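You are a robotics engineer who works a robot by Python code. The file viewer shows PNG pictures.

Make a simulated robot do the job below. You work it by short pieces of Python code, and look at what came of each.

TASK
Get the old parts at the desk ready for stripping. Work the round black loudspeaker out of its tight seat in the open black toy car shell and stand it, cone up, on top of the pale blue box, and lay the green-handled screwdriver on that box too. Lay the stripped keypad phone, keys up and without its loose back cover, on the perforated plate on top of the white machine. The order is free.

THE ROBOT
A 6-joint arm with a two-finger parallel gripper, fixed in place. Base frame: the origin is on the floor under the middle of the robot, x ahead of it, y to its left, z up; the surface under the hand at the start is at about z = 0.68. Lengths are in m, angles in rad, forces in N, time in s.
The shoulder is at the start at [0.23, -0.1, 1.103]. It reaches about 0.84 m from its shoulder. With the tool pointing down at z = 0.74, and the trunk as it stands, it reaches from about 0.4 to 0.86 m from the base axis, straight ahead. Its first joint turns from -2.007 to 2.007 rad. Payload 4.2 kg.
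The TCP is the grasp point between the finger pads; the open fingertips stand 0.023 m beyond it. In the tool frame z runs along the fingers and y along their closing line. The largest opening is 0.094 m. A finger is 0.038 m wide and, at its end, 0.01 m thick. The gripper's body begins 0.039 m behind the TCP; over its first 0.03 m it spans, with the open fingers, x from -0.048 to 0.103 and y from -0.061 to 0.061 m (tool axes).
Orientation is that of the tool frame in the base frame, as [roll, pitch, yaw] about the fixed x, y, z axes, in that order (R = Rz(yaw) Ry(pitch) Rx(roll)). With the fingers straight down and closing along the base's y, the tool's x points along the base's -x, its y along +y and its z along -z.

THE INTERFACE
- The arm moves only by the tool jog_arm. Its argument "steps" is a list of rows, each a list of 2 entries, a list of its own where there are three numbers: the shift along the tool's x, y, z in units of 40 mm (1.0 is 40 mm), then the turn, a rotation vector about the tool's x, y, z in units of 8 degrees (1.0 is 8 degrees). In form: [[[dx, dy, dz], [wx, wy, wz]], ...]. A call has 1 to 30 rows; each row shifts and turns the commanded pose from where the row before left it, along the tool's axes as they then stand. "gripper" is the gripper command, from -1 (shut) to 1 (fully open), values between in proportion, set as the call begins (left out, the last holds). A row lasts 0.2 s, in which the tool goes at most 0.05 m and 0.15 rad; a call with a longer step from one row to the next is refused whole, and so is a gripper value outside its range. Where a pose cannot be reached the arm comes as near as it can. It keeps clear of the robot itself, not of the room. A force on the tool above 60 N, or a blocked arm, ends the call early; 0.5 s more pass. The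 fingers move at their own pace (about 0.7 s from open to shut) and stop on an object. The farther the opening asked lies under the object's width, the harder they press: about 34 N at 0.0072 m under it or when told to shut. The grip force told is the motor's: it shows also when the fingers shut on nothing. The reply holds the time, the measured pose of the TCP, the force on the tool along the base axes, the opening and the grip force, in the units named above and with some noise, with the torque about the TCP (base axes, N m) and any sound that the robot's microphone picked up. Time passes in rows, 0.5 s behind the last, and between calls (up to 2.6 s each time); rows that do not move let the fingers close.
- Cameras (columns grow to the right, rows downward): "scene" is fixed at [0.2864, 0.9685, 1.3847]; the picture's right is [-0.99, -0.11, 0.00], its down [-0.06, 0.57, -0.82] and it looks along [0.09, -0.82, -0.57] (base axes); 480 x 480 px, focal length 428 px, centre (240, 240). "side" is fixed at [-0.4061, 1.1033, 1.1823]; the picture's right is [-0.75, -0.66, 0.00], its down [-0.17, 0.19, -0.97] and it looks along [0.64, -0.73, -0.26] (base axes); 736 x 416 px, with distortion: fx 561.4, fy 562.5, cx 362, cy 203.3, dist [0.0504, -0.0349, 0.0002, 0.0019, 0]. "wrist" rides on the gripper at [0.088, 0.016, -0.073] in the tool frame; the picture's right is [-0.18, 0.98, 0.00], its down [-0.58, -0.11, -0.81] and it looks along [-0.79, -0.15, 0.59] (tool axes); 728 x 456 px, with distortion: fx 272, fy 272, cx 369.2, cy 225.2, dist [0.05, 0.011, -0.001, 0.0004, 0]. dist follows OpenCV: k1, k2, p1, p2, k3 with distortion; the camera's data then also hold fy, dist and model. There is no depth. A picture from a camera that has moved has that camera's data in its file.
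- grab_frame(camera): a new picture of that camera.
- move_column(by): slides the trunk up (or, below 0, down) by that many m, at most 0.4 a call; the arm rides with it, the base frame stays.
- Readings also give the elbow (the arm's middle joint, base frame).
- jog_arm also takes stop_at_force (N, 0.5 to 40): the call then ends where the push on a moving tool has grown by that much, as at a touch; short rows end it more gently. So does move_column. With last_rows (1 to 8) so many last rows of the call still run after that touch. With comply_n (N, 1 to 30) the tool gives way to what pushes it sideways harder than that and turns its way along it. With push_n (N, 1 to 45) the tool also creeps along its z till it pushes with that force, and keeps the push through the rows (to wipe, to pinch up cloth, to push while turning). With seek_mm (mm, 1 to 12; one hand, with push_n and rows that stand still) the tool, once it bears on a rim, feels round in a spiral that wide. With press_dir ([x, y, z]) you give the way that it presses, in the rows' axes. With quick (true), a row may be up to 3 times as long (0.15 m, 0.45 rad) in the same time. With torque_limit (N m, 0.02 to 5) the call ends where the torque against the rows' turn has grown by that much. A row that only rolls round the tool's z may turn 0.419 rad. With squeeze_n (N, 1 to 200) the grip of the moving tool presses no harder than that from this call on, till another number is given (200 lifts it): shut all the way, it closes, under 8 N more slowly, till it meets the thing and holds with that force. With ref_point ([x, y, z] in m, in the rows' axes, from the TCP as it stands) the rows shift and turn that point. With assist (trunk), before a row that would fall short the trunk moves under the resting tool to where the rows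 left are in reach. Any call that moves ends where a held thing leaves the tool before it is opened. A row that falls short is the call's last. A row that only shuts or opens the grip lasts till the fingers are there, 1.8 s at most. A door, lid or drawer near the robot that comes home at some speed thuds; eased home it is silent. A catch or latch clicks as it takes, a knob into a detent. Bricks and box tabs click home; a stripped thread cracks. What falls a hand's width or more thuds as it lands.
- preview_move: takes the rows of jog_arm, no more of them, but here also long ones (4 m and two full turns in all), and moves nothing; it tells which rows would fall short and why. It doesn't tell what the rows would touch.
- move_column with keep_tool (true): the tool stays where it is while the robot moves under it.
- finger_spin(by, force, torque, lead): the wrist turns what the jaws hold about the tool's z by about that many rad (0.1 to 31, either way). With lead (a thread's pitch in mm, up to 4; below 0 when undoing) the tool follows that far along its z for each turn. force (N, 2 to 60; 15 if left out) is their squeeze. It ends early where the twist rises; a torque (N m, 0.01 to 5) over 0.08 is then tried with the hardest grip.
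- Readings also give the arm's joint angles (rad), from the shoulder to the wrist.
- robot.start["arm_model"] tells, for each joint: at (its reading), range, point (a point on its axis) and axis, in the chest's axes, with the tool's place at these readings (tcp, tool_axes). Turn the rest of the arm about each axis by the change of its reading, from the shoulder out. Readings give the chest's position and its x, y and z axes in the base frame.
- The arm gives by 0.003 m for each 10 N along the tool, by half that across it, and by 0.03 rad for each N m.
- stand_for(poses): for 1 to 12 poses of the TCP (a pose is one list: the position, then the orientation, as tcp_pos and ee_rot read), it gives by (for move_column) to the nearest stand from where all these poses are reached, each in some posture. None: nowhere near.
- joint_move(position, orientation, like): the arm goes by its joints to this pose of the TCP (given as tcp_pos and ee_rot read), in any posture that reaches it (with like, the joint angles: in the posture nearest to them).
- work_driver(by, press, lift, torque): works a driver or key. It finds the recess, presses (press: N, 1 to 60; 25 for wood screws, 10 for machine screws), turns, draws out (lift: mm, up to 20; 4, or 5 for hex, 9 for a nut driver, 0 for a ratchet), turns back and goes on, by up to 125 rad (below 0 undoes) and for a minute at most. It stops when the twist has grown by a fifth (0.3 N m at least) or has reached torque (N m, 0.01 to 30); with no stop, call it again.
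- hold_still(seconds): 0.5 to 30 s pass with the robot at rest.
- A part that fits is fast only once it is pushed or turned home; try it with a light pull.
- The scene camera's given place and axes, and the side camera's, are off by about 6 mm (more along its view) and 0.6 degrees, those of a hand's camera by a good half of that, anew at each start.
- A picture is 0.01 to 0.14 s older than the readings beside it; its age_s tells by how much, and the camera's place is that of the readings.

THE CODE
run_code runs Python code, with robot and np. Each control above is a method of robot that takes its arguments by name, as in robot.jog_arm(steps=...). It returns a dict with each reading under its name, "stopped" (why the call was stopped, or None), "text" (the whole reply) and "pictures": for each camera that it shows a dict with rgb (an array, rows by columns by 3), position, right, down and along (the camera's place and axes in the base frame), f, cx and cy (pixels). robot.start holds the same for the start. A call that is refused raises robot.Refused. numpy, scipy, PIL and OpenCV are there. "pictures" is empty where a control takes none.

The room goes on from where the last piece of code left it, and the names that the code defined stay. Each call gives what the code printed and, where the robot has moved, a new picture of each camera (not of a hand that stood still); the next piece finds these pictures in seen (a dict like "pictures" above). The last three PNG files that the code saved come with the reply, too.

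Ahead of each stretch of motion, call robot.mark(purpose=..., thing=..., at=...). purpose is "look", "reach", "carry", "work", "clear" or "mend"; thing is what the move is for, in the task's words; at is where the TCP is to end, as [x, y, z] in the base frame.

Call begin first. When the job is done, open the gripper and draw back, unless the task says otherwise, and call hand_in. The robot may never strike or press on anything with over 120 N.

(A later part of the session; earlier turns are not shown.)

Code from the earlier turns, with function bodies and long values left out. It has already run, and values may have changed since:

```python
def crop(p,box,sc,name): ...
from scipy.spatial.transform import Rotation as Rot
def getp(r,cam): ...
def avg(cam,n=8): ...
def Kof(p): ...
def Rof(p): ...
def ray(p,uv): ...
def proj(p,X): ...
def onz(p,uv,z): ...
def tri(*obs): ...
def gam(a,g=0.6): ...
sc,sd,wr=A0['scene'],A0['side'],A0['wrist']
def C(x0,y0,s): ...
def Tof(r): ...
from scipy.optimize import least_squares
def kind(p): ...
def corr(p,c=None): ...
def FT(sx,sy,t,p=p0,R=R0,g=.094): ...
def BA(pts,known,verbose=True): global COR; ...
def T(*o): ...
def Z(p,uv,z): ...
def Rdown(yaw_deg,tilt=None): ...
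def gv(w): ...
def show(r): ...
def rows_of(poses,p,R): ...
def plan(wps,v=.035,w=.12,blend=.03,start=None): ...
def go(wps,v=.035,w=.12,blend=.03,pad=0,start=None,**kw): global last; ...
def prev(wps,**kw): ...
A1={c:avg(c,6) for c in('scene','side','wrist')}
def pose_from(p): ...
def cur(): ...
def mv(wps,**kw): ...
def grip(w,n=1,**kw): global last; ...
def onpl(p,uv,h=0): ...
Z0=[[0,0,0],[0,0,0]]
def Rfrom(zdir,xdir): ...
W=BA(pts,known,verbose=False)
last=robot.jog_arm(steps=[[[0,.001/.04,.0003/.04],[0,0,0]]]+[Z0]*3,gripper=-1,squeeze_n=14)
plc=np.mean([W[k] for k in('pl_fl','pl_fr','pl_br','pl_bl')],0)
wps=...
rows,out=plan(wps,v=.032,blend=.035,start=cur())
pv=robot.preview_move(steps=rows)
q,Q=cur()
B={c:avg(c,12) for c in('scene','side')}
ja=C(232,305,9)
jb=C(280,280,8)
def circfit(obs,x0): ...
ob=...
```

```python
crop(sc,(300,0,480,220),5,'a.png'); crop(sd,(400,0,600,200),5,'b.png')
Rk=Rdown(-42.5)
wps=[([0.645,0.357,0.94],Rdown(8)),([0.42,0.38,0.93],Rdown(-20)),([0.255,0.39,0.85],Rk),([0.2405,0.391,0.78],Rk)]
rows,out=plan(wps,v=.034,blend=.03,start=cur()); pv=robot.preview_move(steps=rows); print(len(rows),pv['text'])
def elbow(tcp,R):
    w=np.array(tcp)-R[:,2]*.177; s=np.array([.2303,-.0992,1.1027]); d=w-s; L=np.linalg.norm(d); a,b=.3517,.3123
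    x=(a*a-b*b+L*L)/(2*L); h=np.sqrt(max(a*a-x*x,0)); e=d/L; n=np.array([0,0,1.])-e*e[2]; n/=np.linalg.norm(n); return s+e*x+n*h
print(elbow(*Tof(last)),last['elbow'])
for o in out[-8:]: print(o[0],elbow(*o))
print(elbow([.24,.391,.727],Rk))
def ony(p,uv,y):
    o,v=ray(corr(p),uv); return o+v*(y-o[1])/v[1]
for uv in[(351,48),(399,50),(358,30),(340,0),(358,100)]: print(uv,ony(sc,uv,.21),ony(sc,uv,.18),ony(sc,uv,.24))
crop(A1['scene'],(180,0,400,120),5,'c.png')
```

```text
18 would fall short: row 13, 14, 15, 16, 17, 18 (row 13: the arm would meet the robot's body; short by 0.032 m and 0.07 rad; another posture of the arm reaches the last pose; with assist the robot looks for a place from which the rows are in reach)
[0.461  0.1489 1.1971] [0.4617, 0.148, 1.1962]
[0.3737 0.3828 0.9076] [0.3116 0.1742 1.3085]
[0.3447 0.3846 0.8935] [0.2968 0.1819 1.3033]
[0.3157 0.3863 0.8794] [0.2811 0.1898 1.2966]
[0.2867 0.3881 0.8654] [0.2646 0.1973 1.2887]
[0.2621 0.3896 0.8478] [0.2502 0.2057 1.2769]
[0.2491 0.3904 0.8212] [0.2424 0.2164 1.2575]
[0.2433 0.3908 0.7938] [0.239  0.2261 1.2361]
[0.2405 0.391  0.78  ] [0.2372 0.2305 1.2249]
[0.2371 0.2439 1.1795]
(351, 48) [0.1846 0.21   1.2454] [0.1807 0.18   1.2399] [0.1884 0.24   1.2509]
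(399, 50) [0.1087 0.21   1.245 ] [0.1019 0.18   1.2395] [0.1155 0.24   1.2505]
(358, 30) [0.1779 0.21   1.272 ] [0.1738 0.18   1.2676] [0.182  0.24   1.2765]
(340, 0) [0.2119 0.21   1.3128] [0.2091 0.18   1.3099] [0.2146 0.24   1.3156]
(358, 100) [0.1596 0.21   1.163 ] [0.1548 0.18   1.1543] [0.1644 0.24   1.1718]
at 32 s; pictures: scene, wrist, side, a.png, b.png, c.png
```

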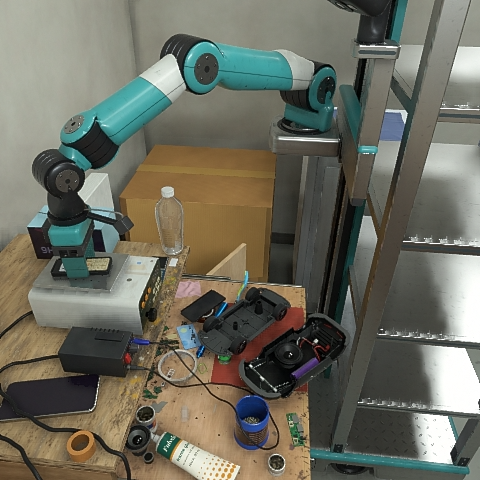

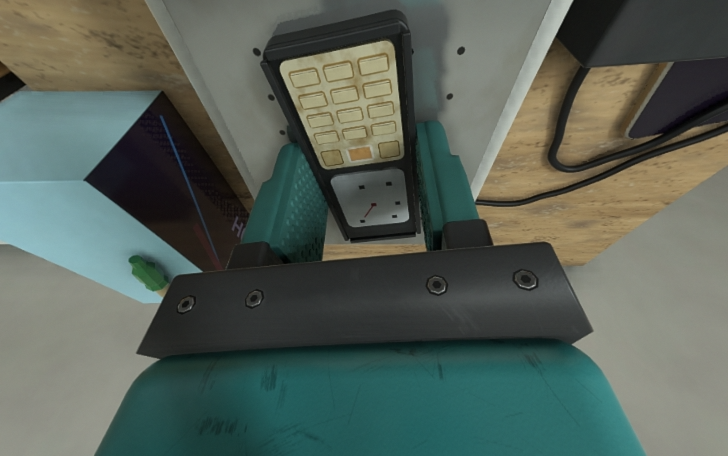

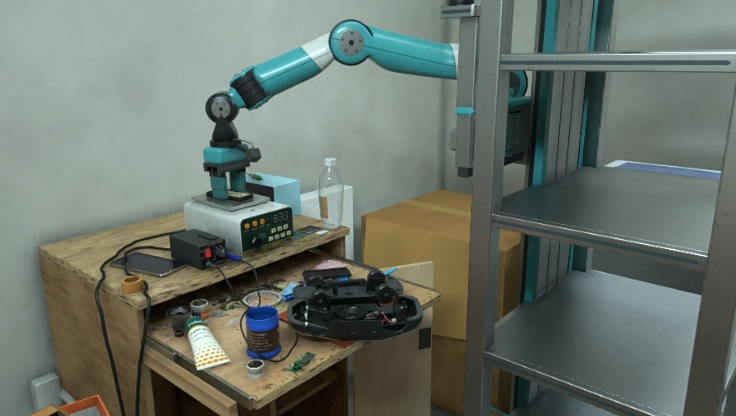

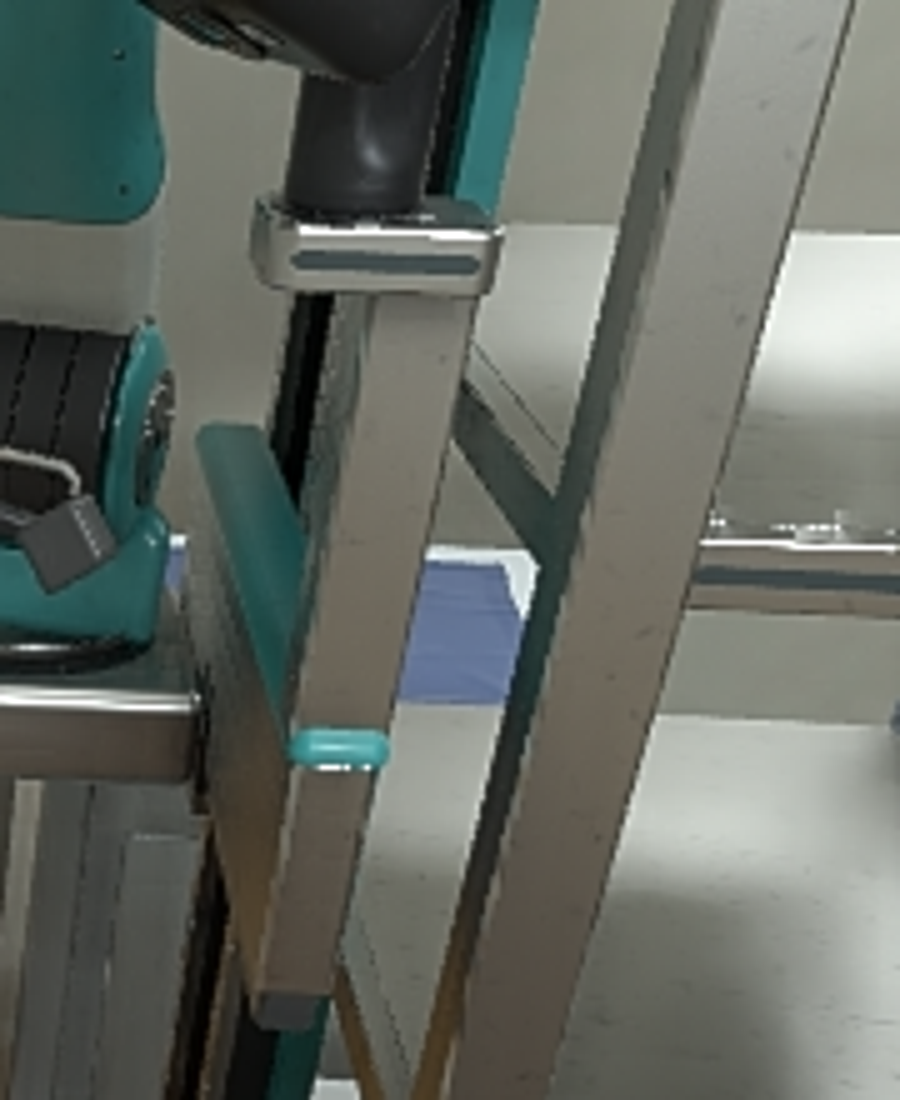

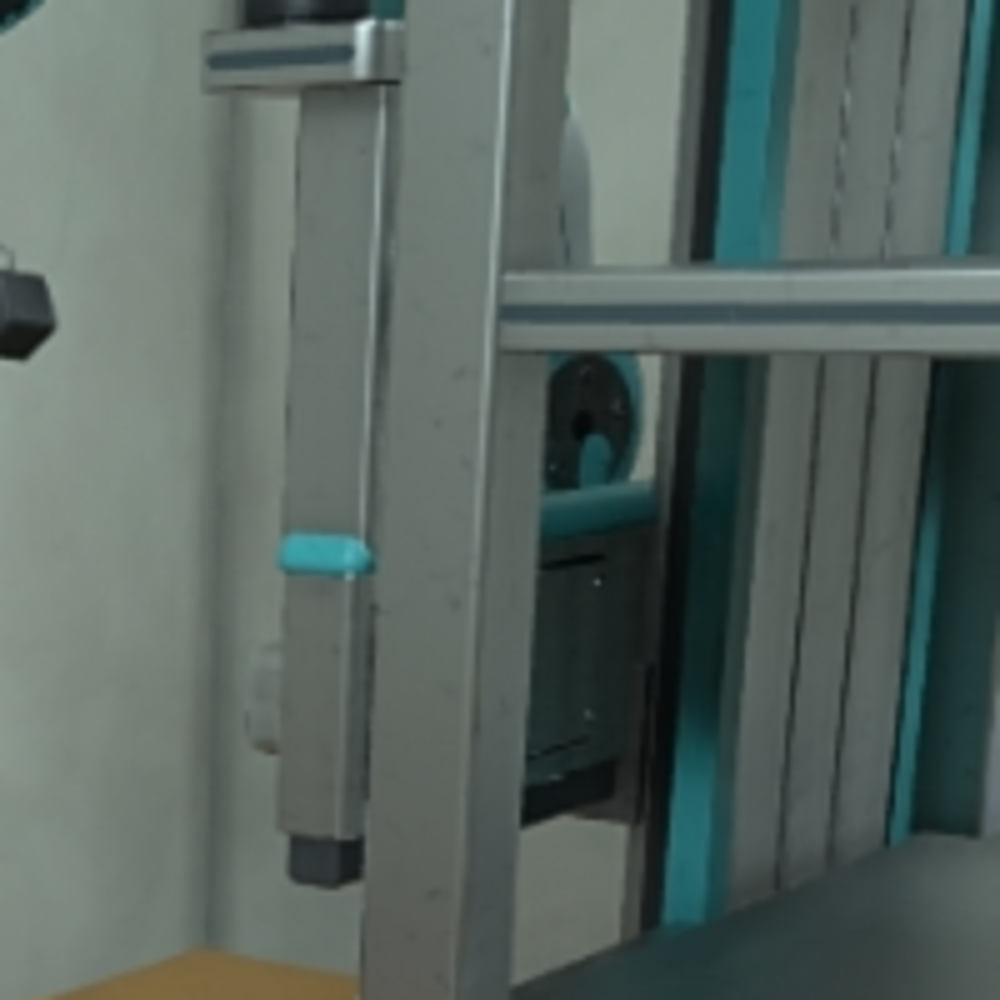

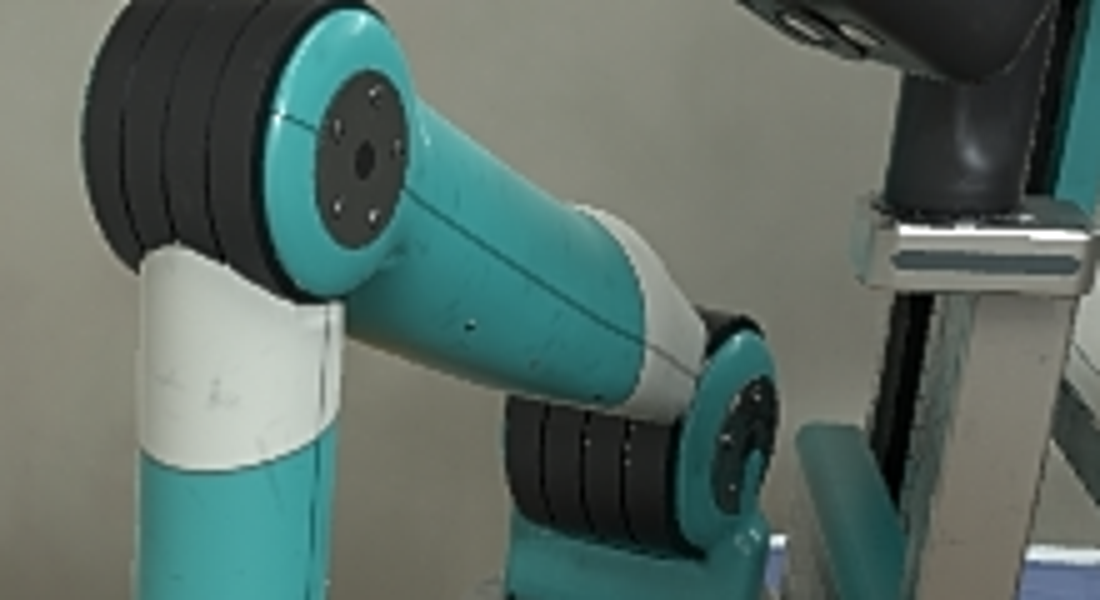

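```python
def PO(p,R): return list(map(float,p))+Rot.from_matrix(R).as_euler('xyz').tolist()
for name,ps in dict(grasp=[PO([.24,.391,.727],Rk)],p76=[PO([.24,.391,.76],Rk)],p78=[PO([.24,.391,.78],Rk)],p82=[PO([.24,.391,.82],Rk)],
    rock=[PO([.24,.391,.73],Rdown(-42.5,t)) for t in([10,0,0],[-10,0,0],[0,10,0],[0,-10,0])]).items():
    print(name,robot.stand_for(poses=ps)['text'])
for zz in(.80,.78,.76,.74,.72,.68,.64,.60):
    d=zz-.78
    wps=[([0.645,0.357,0.94],Rdown(8)),([0.44,0.38,0.93+d],Rdown(-20)),([0.30,0.39,0.82+d],Rk),([0.2405,0.391,zz],Rk),([0.2405,0.391,zz-.055],Rk)]
    rows,out=plan(wps,v=.04,blend=.02,start=cur()); pv=robot.preview_move(steps=rows); print(zz,len(rows),pv['text'])
```

```text
grasp by: 0.0
p76 by: 0.0
p78 by: 0.0
p82 by: 0.1
rock by: 0.1
0.8 16 would fall short: row 11, 12, 13, 14, 15 (row 11: the arm would meet the robot's body; short by 0.021 m and 0.052 rad; another posture of the arm reaches the last pose; with assist the robot looks for a place from which the rows are in reach)
0.78 16 every row is in reach
0.76 16 every row is in reach
0.74 16 every row is in reach
0.72 16 every row is in reach
0.68 17 every row is in reach
0.64 17 every row is in reach
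0.6 18 every row is in reach
at 32 s; pictures: scene, wrist, side
```

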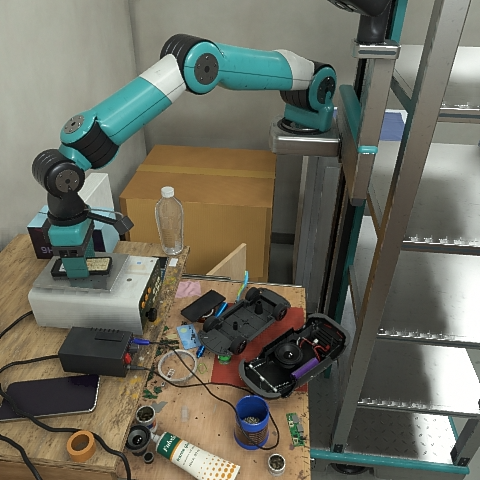

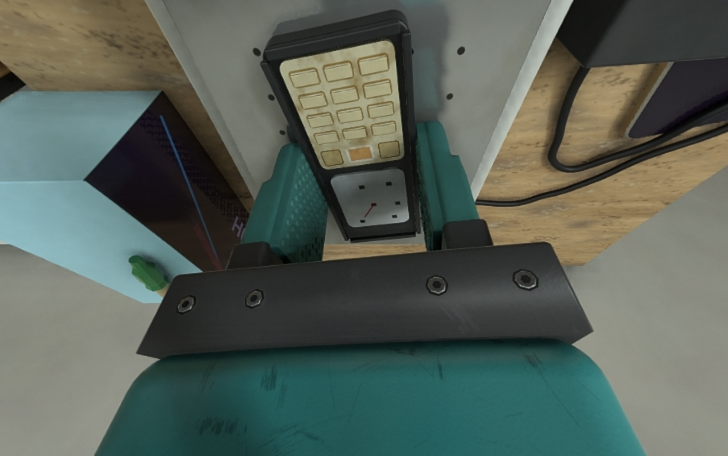

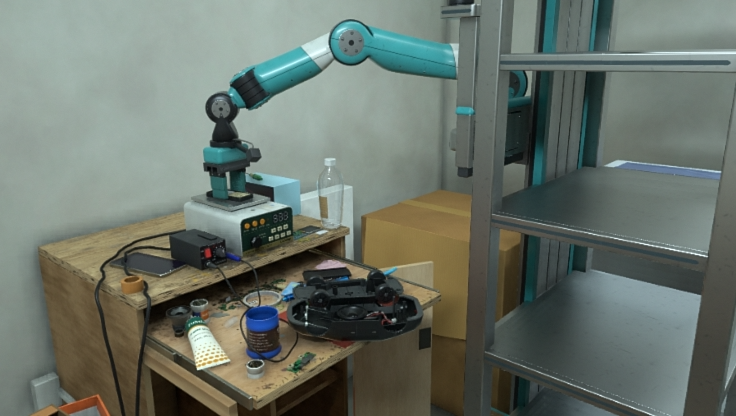

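```python
robot.mark(purpose='clear',thing='stripped keypad phone',at=[0.653,0.355,0.985])
last=robot.jog_arm(steps=[Z0],gripper=gv(.072)); show(last)
last=robot.move_column(by=0.10); show(last)
wps=[([0.45,0.378,0.935],Rdown(-20)),([0.27,0.39,0.84],Rk),([0.2405,0.391,0.778],Rk)]
rows,out=plan(wps,v=.034,blend=.03,start=cur()); pv=robot.preview_move(steps=rows); print(len(rows),pv['text'])
if 'every row is in reach' in pv['text']:
    robot.mark(purpose='reach',thing='round black loudspeaker',at=[0.2405,0.391,0.727])
    mv(wps,v=.034,blend=.03)
    A7={c:avg(c,6) for c in('scene','side','wrist')}
    crop(gam(A7['wrist']['rgb'],.5),(60,0,728,280),2,'a.png')
    crop(gam(A7['wrist']['rgb'],.5),(240,0,500,180),5,'b.png')
```

```text
{'time': 32.3, 'stopped': None, 'tcp_pos': [0.6508, 0.3559, 0.8842], 'ee_rot': [3.141, 0.001, -2.968], 'force': [-0.5, 0.5, -0.3], 'wrist_torque': [-0.01, -0.03, -0.03], 'finger_gap': 0.0724, 'grasp_force': 0.2, 'joint angles': [-0.824, 1.194, 0.0, 0.942, 0.002, 1.002, 0.648]}
['mean force: [0.03, 0.05, -0.11]', "joints allow a turn about the tool's z of: [2.269, -3.665]"]
{'time': 34.1, 'stopped': None, 'tcp_pos': [0.6519, 0.3557, 0.9837], 'ee_rot': [3.141, 0.001, -2.968], 'force': [0.1, -0.4, 0.8], 'wrist_torque': [0.04, -0.03, 0.01], 'finger_gap': 0.0724, 'grasp_force': 0.0, 'joint angles': [-0.824, 1.197, 0.0, 0.939, 0.002, 1.004, 0.649]}
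16 every row is in reach
{'time': 37.7, 'stopped': None, 'tcp_pos': [0.2368, 0.3911, 0.7778], 'ee_rot': [-3.14, 0.003, 2.395], 'force': [0.7, 0.1, 0.4], 'wrist_torque': [-0.01, 0.0, 0.01], 'finger_gap': 0.0724, 'grasp_force': 0.1, 'joint angles': [-1.557, 1.379, 0.0, 1.412, 0.003, 0.354, 2.302]}
["joints allow a turn about the tool's z of: [0.698, -5.236]"]
cam-based [0.2393 0.3912 0.7786] [  0.0415  -0.1768 -42.6759]
at 38 s; pictures: scene, wrist, side, a.png, b.png
```

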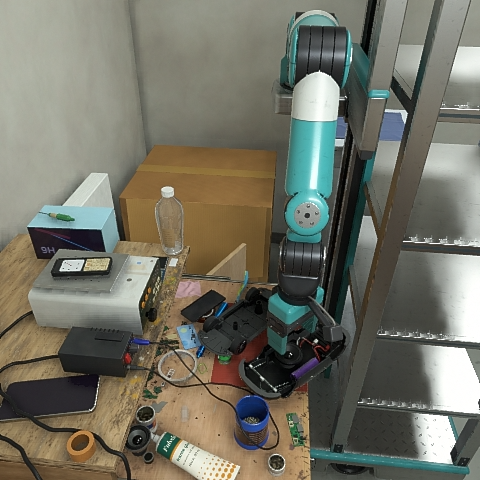

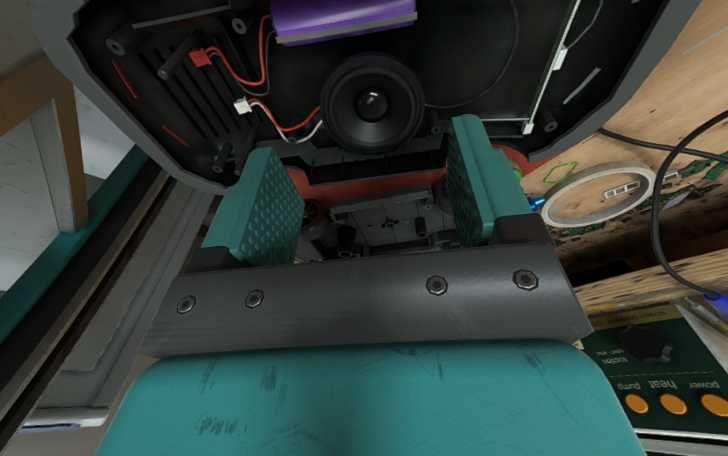

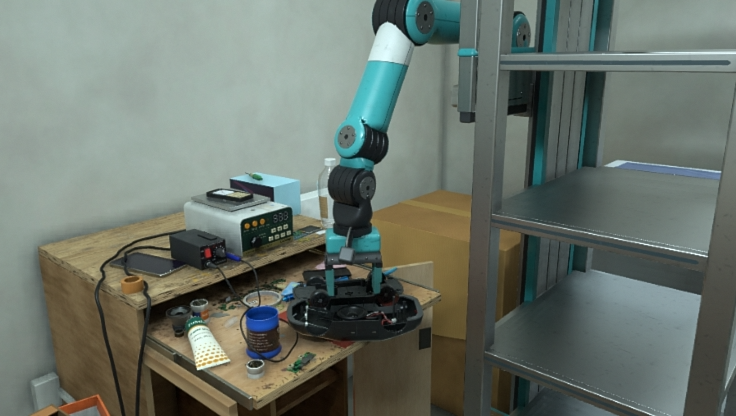

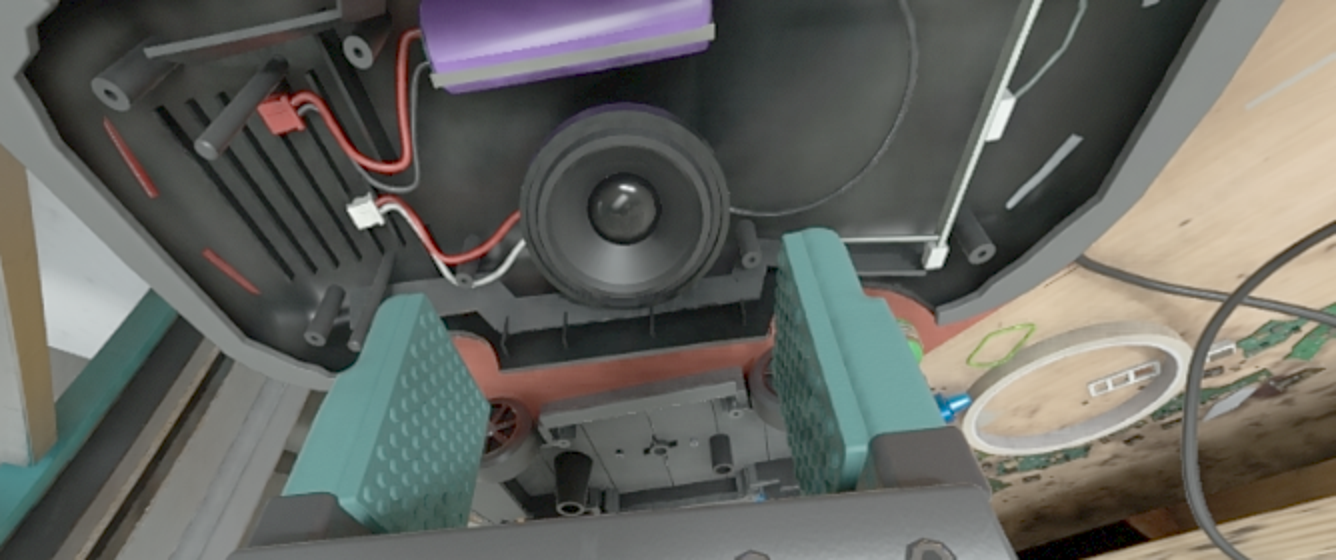

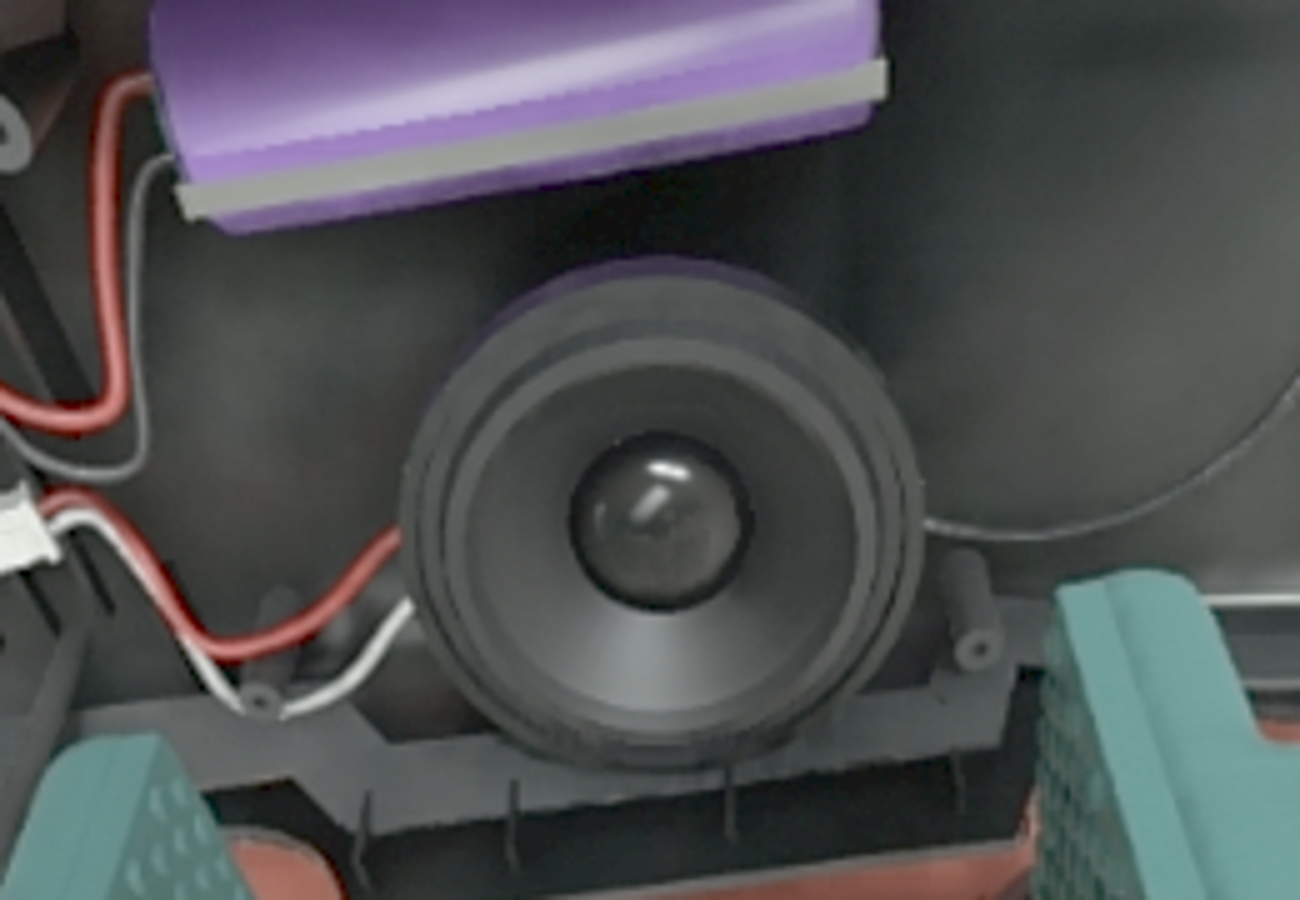

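```python
w9=A7['wrist']; ka=C(60,0,2); kb=C(240,0,5); q,Q=cur(); q9,Q9=q,Q
obw=[(w9,kb(*a)) for a in[(660,275),(400,510),(926,510),(650,773),(470,350),(850,345),(460,682),(858,690)]]
x,f=circfit(ob+obw,[.24,.39,.71,.028]); print(x,f,Q.T@(x[:3]-q))
for zz in(.708,.7116,.715):
    P=np.array([Z(p,uv,zz) for p,uv in obw]); s=least_squares(lambda x:np.linalg.norm(P[:,:2]-x[:2],axis=1)-x[2],[.24,.39,.028]); print(zz,s.x,np.round(s.fun,4),Q.T@(np.r_[s.x[:2],zz]-q))
for n,o in dict(post1=[(w9,kb(980,650)),(sc,ja(322,468))],conn=[(w9,ka(365,211)),(sc,ja(755,322)),(sd,jb(912,324))],ax1=[(w9,ka(934,257)),(sc,ja(168,548)),(sd,jb(215,213))],
   tall=[(w9,ka(207,150)),(sd,jb(912,132))],wire=[(w9,kb(235,652)),(sc,ja(648,312)),(sd,jb(790,268))],red=[(w9,ka(280,115)),(sc,ja(862,378))]).items():
    X,e=T(*o); print(n,X,e,Q.T@(X-q))
for n,uv,z in[('ledge',kb(390,745),.705),('ledge',kb(930,685),.705),('wall',kb(520,895),.724),('wall',kb(1030,845),.724),('post2',kb(258,700),.705),('batt',kb(200,205),.708),('batt',kb(880,80),.708)]:
    print(n,Q.T@(Z(w9,uv,z)-q))
crop(gam(A7['scene']['rgb'],.5),(232,285,356,405),9,'a.png')
crop(gam(A7['side']['rgb'],.5),(280,240,430,350),8,'b.png')
```

```text
[0.2405 0.3922 0.712  0.0285] [-0.0001  0.      0.0005 -0.0007 -0.001   0.0003 -0.0009 -0.0004 -0.0008
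  0.0016  0.001   0.0015 -0.0001 -0.001   0.0009 -0.0004 -0.0003  0.0006
 -0.0013  0.0007] [0.0001 0.0015 0.0666]
0.708 [0.2427 0.3911 0.0292] [-0.0002  0.     -0.      0.      0.0003 -0.     -0.0002  0.0001] [-0.0023  0.0021  0.0706]
0.7116 [0.2413 0.3928 0.0285] [-0.0002  0.     -0.      0.      0.0003 -0.     -0.0002  0.0001] [-0.0001  0.0024  0.067 ]
0.715 [0.2399 0.3944 0.0278] [-0.0002  0.     -0.      0.      0.0003 -0.     -0.0002  0.0001] [0.0019 0.0027 0.0636]
post1 [0.2806 0.4044 0.7076] [0.0008871786454561699, 0.0008871786454561539] [-0.0212  0.0376  0.071 ]
conn [0.1829 0.3377 0.6936] [0.0016478062929730212, 0.0012480407757942571, 0.0004673460691557257] [ 0.0055 -0.0777  0.0849]
ax1 [0.312  0.4385 0.7182] [0.0006133264381781411, 0.0007332477577083588, 0.00043506657178523327] [-0.0212  0.0839  0.0605]
tall [0.1593 0.375  0.7571] [0.006611964672040193, 0.006611964672040171] [ 0.0479 -0.0662  0.0213]
wire [0.2094 0.3483 0.7047] [0.00038525373122193587, 0.001712095946435992, 0.0015375681775234658] [-0.0069 -0.0519  0.0739]
red [0.1606 0.3597 0.7042] [0.0005086958161785216, 0.0005086958161784433] [ 0.0368 -0.0766  0.0742]
ledge [-0.0232 -0.0373  0.0736]
ledge [-0.026   0.0321  0.0737]
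wall [-0.0343 -0.0216  0.0547]
wall [-0.0369  0.0419  0.0547]
post2 [-0.0138 -0.0515  0.0736]
batt [ 0.0386 -0.0338  0.0704]
batt [0.0374 0.0273 0.0705]
at 38 s; pictures: a.png, b.png
```

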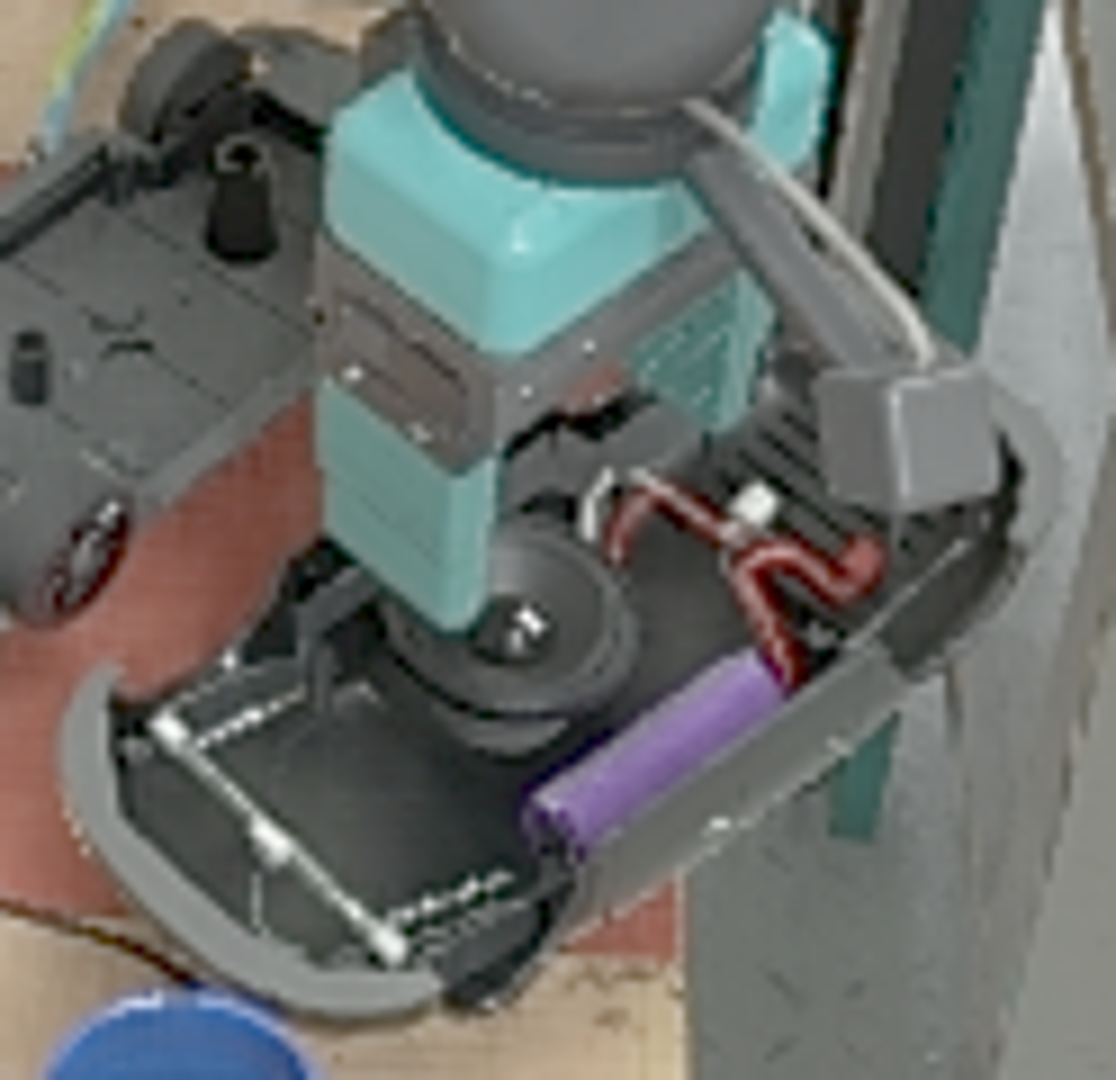

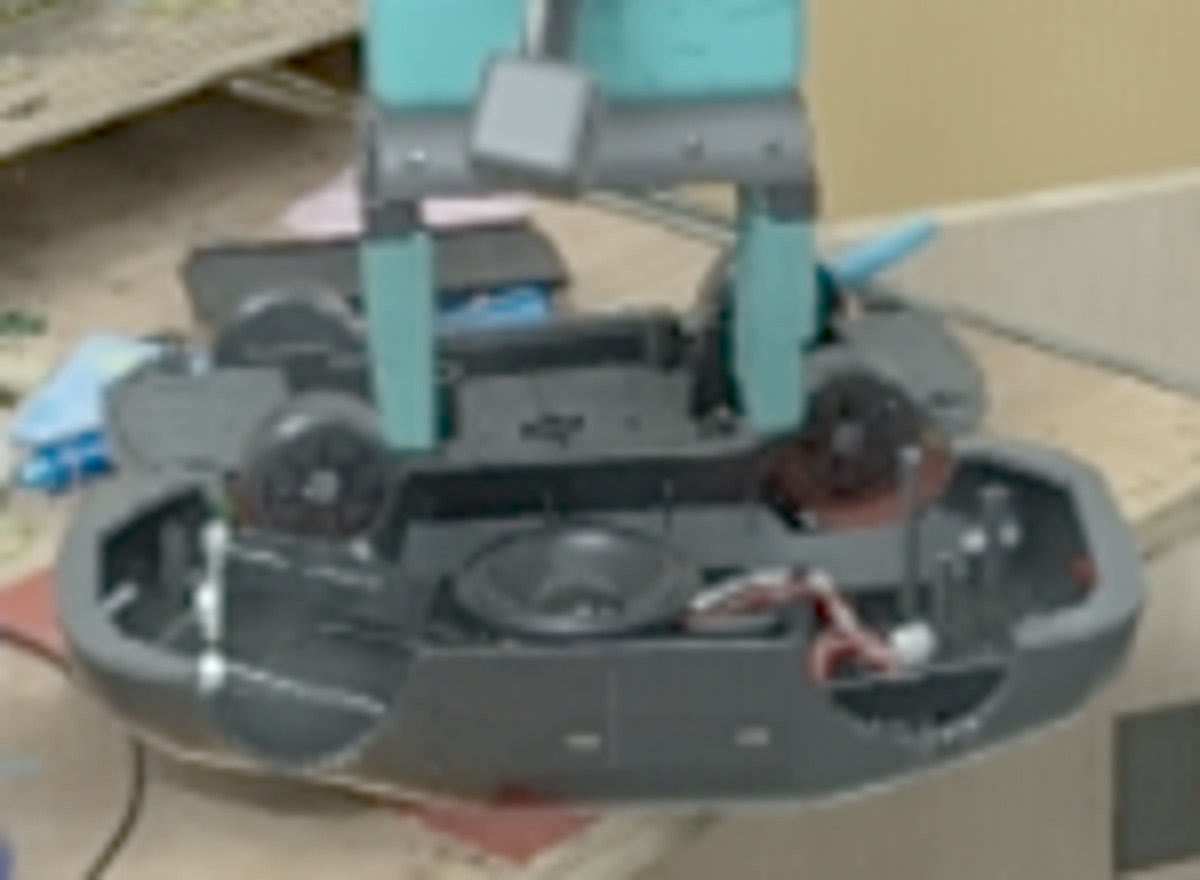

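```python
tg=q9+Q9@np.array([.004,.0022,.0668+.007-.023]); print(tg)
robot.mark(purpose='reach',thing='round black loudspeaker',at=tg.tolist())
mv([(tg,Rk)],v=.008,stop_at_force=2.5,gripper=gv(.068))
A8={c:avg(c,6) for c in('scene','side','wrist')}
crop(gam(A8['wrist']['rgb'],.5),(240,70,500,270),4.5,'a.png')
crop(gam(A8['side']['rgb'],.5),(280,240,430,350),8,'b.png')
```

```text
[0.238  0.3955 0.7278]
{'time': 40.2, 'stopped': None, 'tcp_pos': [0.2359, 0.3966, 0.7287], 'ee_rot': [-3.136, 0.0, 2.394], 'force': [0.3, 0.4, -0.1], 'wrist_torque': [0.0, 0.03, 0.0], 'finger_gap': 0.0684, 'grasp_force': 0.1, 'joint angles': [-1.553, 1.529, 0.0, 1.244, -0.005, 0.372, 2.302]}
["joints allow a turn about the tool's z of: [0.698, -5.236]"]
cam-based [0.2384 0.3954 0.7283] [ -0.3471   0.1245 -42.581 ]
at 40 s; pictures: scene, wrist, side, a.png, b.png
```

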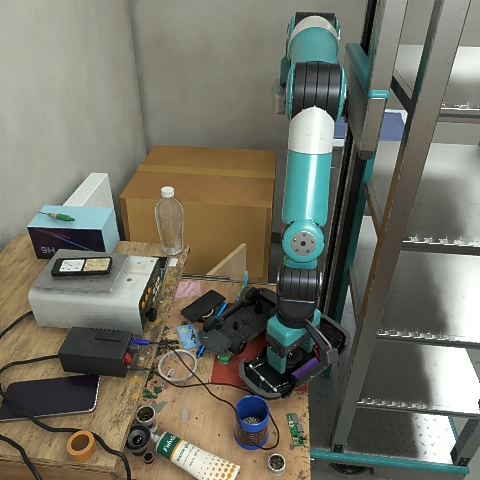

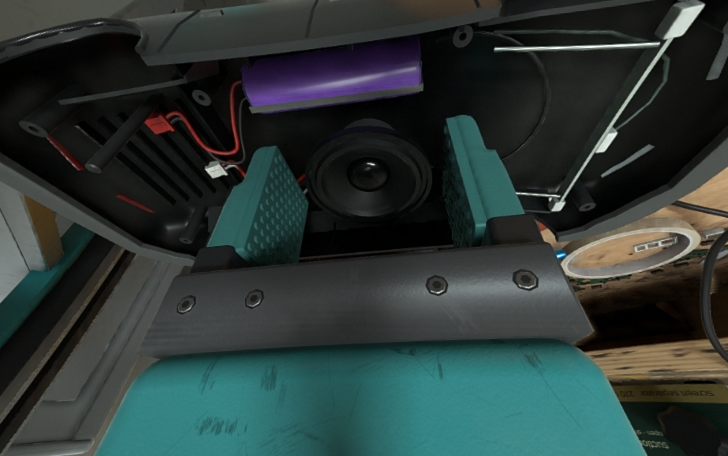

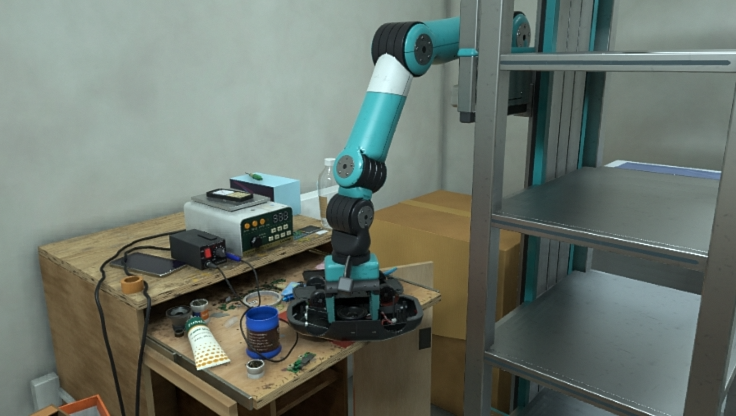

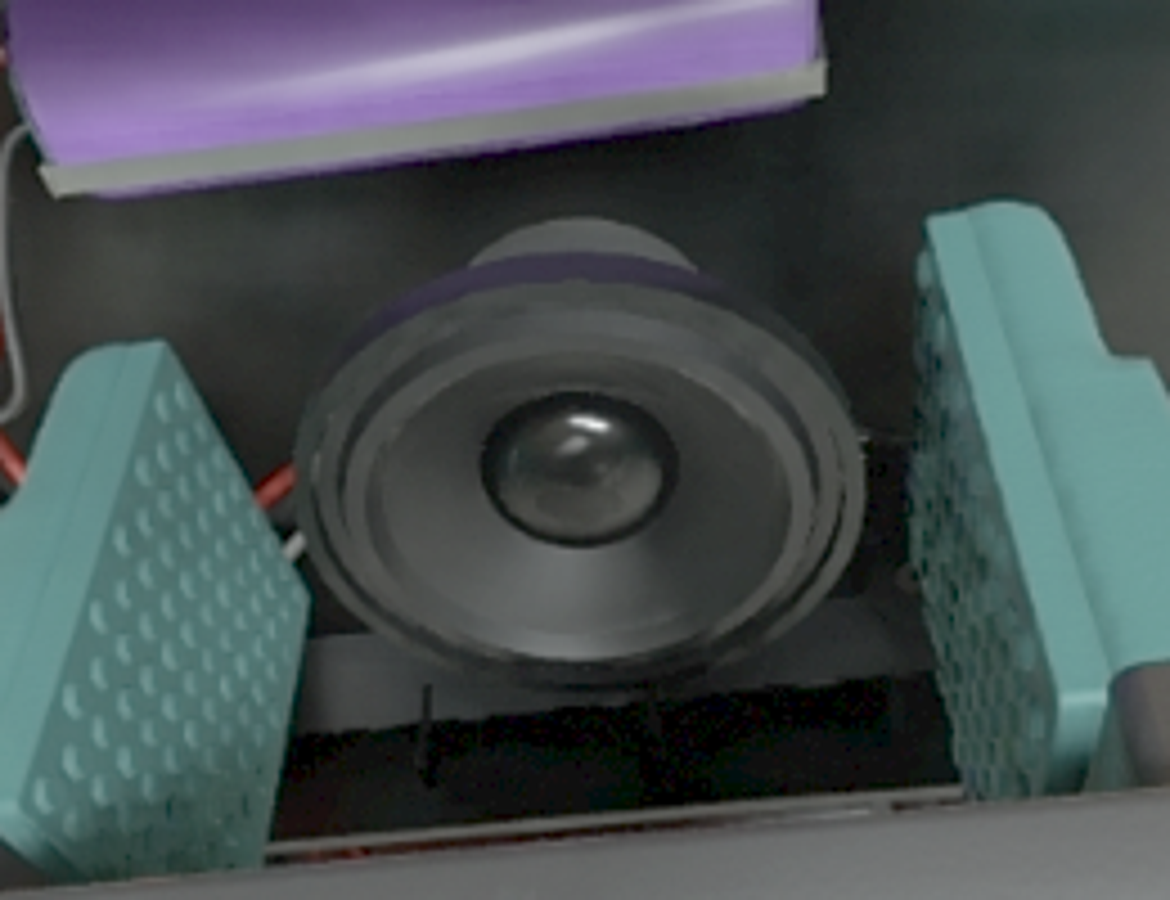

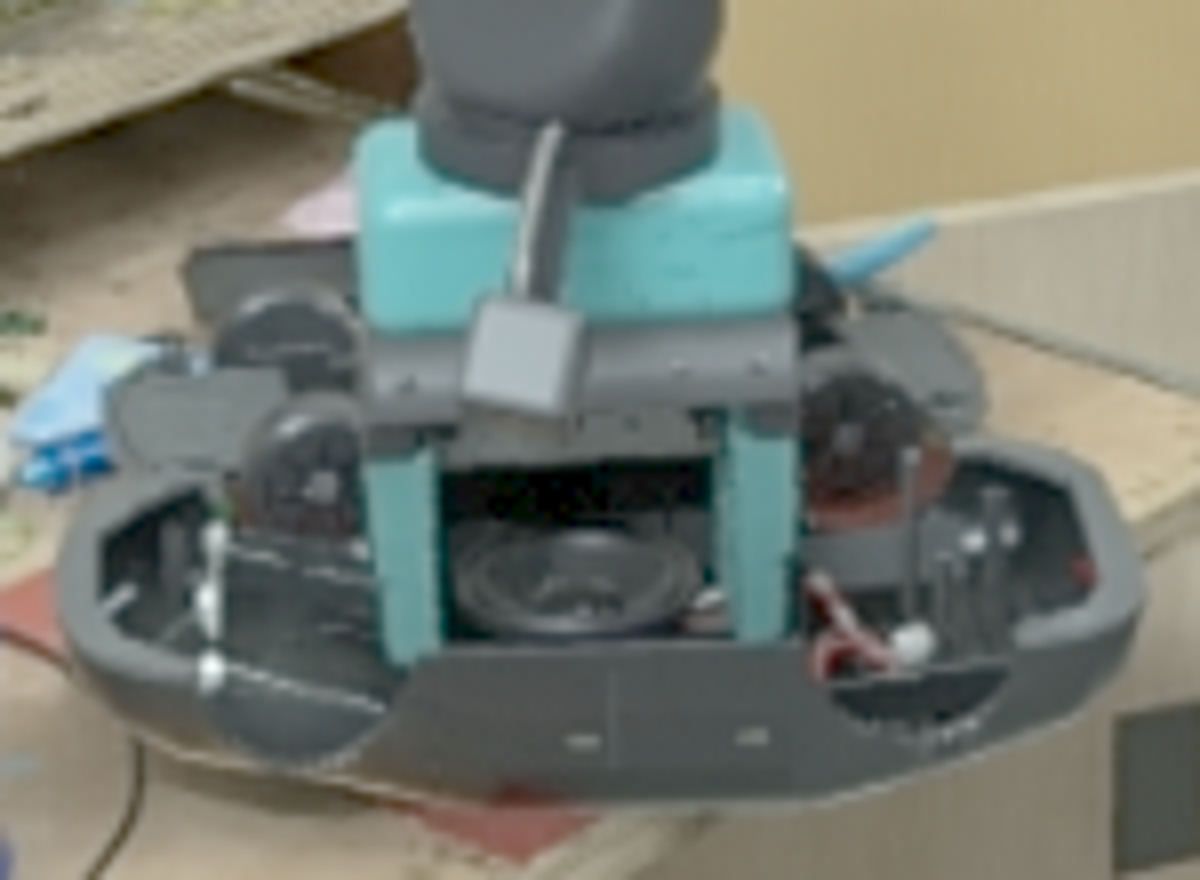

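```python
w10=A8['wrist']; la=C(240,70,4.5); q,Q=cur()
ob2=[(w10,la(*a)) for a in[(580,279),(298,490),(866,480),(580,692),(400,325),(760,330),(370,625),(790,620)]]
x,f=circfit(obw+ob2,[.24,.39,.71,.028]); print(x,f,Q.T@(x[:3]-q))
for zz in(.708,.710,.712,.714):
    P=np.array([Z(p,uv,zz) for p,uv in ob2[:4]]); s=least_squares(lambda x:np.linalg.norm(P[:,:2]-x[:2],axis=1)-x[2],[.24,.39,.028]); print(zz,s.x,np.round(s.fun,4),Q.T@(np.r_[s.x[:2],zz]-q))
for s in[(1,1),(1,-1),(-1,-1),(-1,1)]: print(s,(proj(corr(w10),FT(*s,0,q,Q,.0684))[0]-(240,70))*4.5)
print('rim lower edge',[ (zz,np.linalg.norm(Z(w10,la(580,251),zz)[:2]-x[:2])) for zz in(.709,.708,.707,.706)])
print('seat/magnet',[ (zz,np.linalg.norm(Z(w10,la(580,217),zz)[:2]-x[:2]),np.linalg.norm(Z(sc,ja(510,575),zz)[:2]-[.2402,.3912])) for zz in(.70,.695,.69,.686,.683)])
```

```text
[0.2398 0.3944 0.7151 0.0276] [ 0.      0.0001  0.0003  0.0001  0.0004  0.0002 -0.0002  0.0004 -0.
 -0.0004 -0.      0.0002 -0.0001 -0.0003  0.0002 -0.0007] [-0.0017  0.0003  0.0132]
0.708 [0.2444 0.3886 0.0299] [ 0.0002 -0.0001 -0.0001  0.0001] [-0.0091 -0.0008  0.0203]
0.71 [0.2432 0.3902 0.0292] [ 0.0002 -0.0001 -0.0001  0.0001] [-0.007  -0.0005  0.0183]
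0.712 [0.242  0.3918 0.0286] [ 0.0002 -0.0001 -0.0001  0.0001] [-0.005  -0.0001  0.0163]
0.714 [0.2407 0.3935 0.0279] [ 0.0001 -0.0001 -0.0001  0.0001] [-0.003   0.0002  0.0143]
(1, 1) [931.9493 220.7542]
(1, -1) [176.1293 334.8673]
(-1, -1) [317.9582 600.1176]
(-1, 1) [910.6212 531.0223]
rim lower edge [(0.709, np.float64(0.02599395562614092)), (0.708, np.float64(0.0253243144303587)), (0.707, np.float64(0.024654677344336788)), (0.706, np.float64(0.0239850447122957))]
seat/magnet [(0.7, np.float64(0.023366115926756907), np.float64(0.029974212617710553)), (0.695, np.float64(0.02018752138239449), np.float64(0.025992800604845354)), (0.69, np.float64(0.017009178038285427), np.float64(0.022025563464086812)), (0.686, np.float64(0.014466795488051779), np.float64(0.01886799027499364)), (0.683, np.float64(0.0125602824614814), np.float64(0.01651469999526226))]
at 40 s; pictures: none, as the robot has not moved
```

```python
last=robot.jog_arm(steps=[Z0]*6,gripper=-1,squeeze_n=28); show(last)
G0={c:avg(c,4) for c in('scene','side','wrist')}; qk,Qk=cur(); print(qk)
if .05<last['finger_gap']<.06:
    robot.mark(purpose='work',thing='round black loudspeaker',at=(qk+[0,0,.02]).tolist())
    last=robot.jog_arm(steps=[[[0,0,-.001/.04],[0,0,0]]]*3+[Z0]*4,stop_at_force=12); show(last); print(cur()[0])
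    G1={c:avg(c,4) for c in('scene','side','wrist')}
def cmp(Ga,Gb):
    a=np.vstack([gam(G['side']['rgb'],.5)[275:350,280:430] for G in(Ga,Gb)]); crop(a,(0,0,150,150),7,'a.png')
    a=np.vstack([gam(G['wrist']['rgb'],.5)[0:280] for G in(Ga,Gb)]); crop(a,(0,0,728,560),1.8,'b.png')
    a=np.hstack([gam(G['scene']['rgb'],.5)[305:405,232:356] for G in(Ga,Gb)]); crop(a,(0,0,248,100),5.5,'c.png')
cmp(G0,G1)
```

```text
{'time': 42.1, 'stopped': None, 'tcp_pos': [0.2376, 0.395, 0.7277], 'ee_rot': [-3.139, -0.01, 2.395], 'force': [-0.1, -0.2, 0.3], 'wrist_torque': [-0.01, 0.02, 0.03], 'finger_gap': 0.0553, 'grasp_force': 25.7, 'joint angles': [-1.553, 1.525, 0.0, 1.255, -0.007, 0.356, 2.302]}
['mean force: [0.0, -0.23, 0.09]', "joints allow a turn about the tool's z of: [0.698, -5.236]"]
[0.2392 0.3952 0.7286]
{'time': 43.7, 'stopped': None, 'tcp_pos': [0.2366, 0.3959, 0.7314], 'ee_rot': [-3.139, -0.01, 2.395], 'force': [0.1, -0.3, -0.4], 'wrist_torque': [-0.01, -0.03, 0.01], 'finger_gap': 0.0553, 'grasp_force': 25.7, 'joint angles': [-1.553, 1.517, 0.0, 1.264, -0.007, 0.356, 2.302]}
['mean force: [-0.09, 0.07, -0.23]', "joints allow a turn about the tool's z of: [0.698, -5.236]"]
[0.2389 0.3961 0.731 ]
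at 44 s; pictures: scene, wrist, side, a.png, b.png, c.png
```

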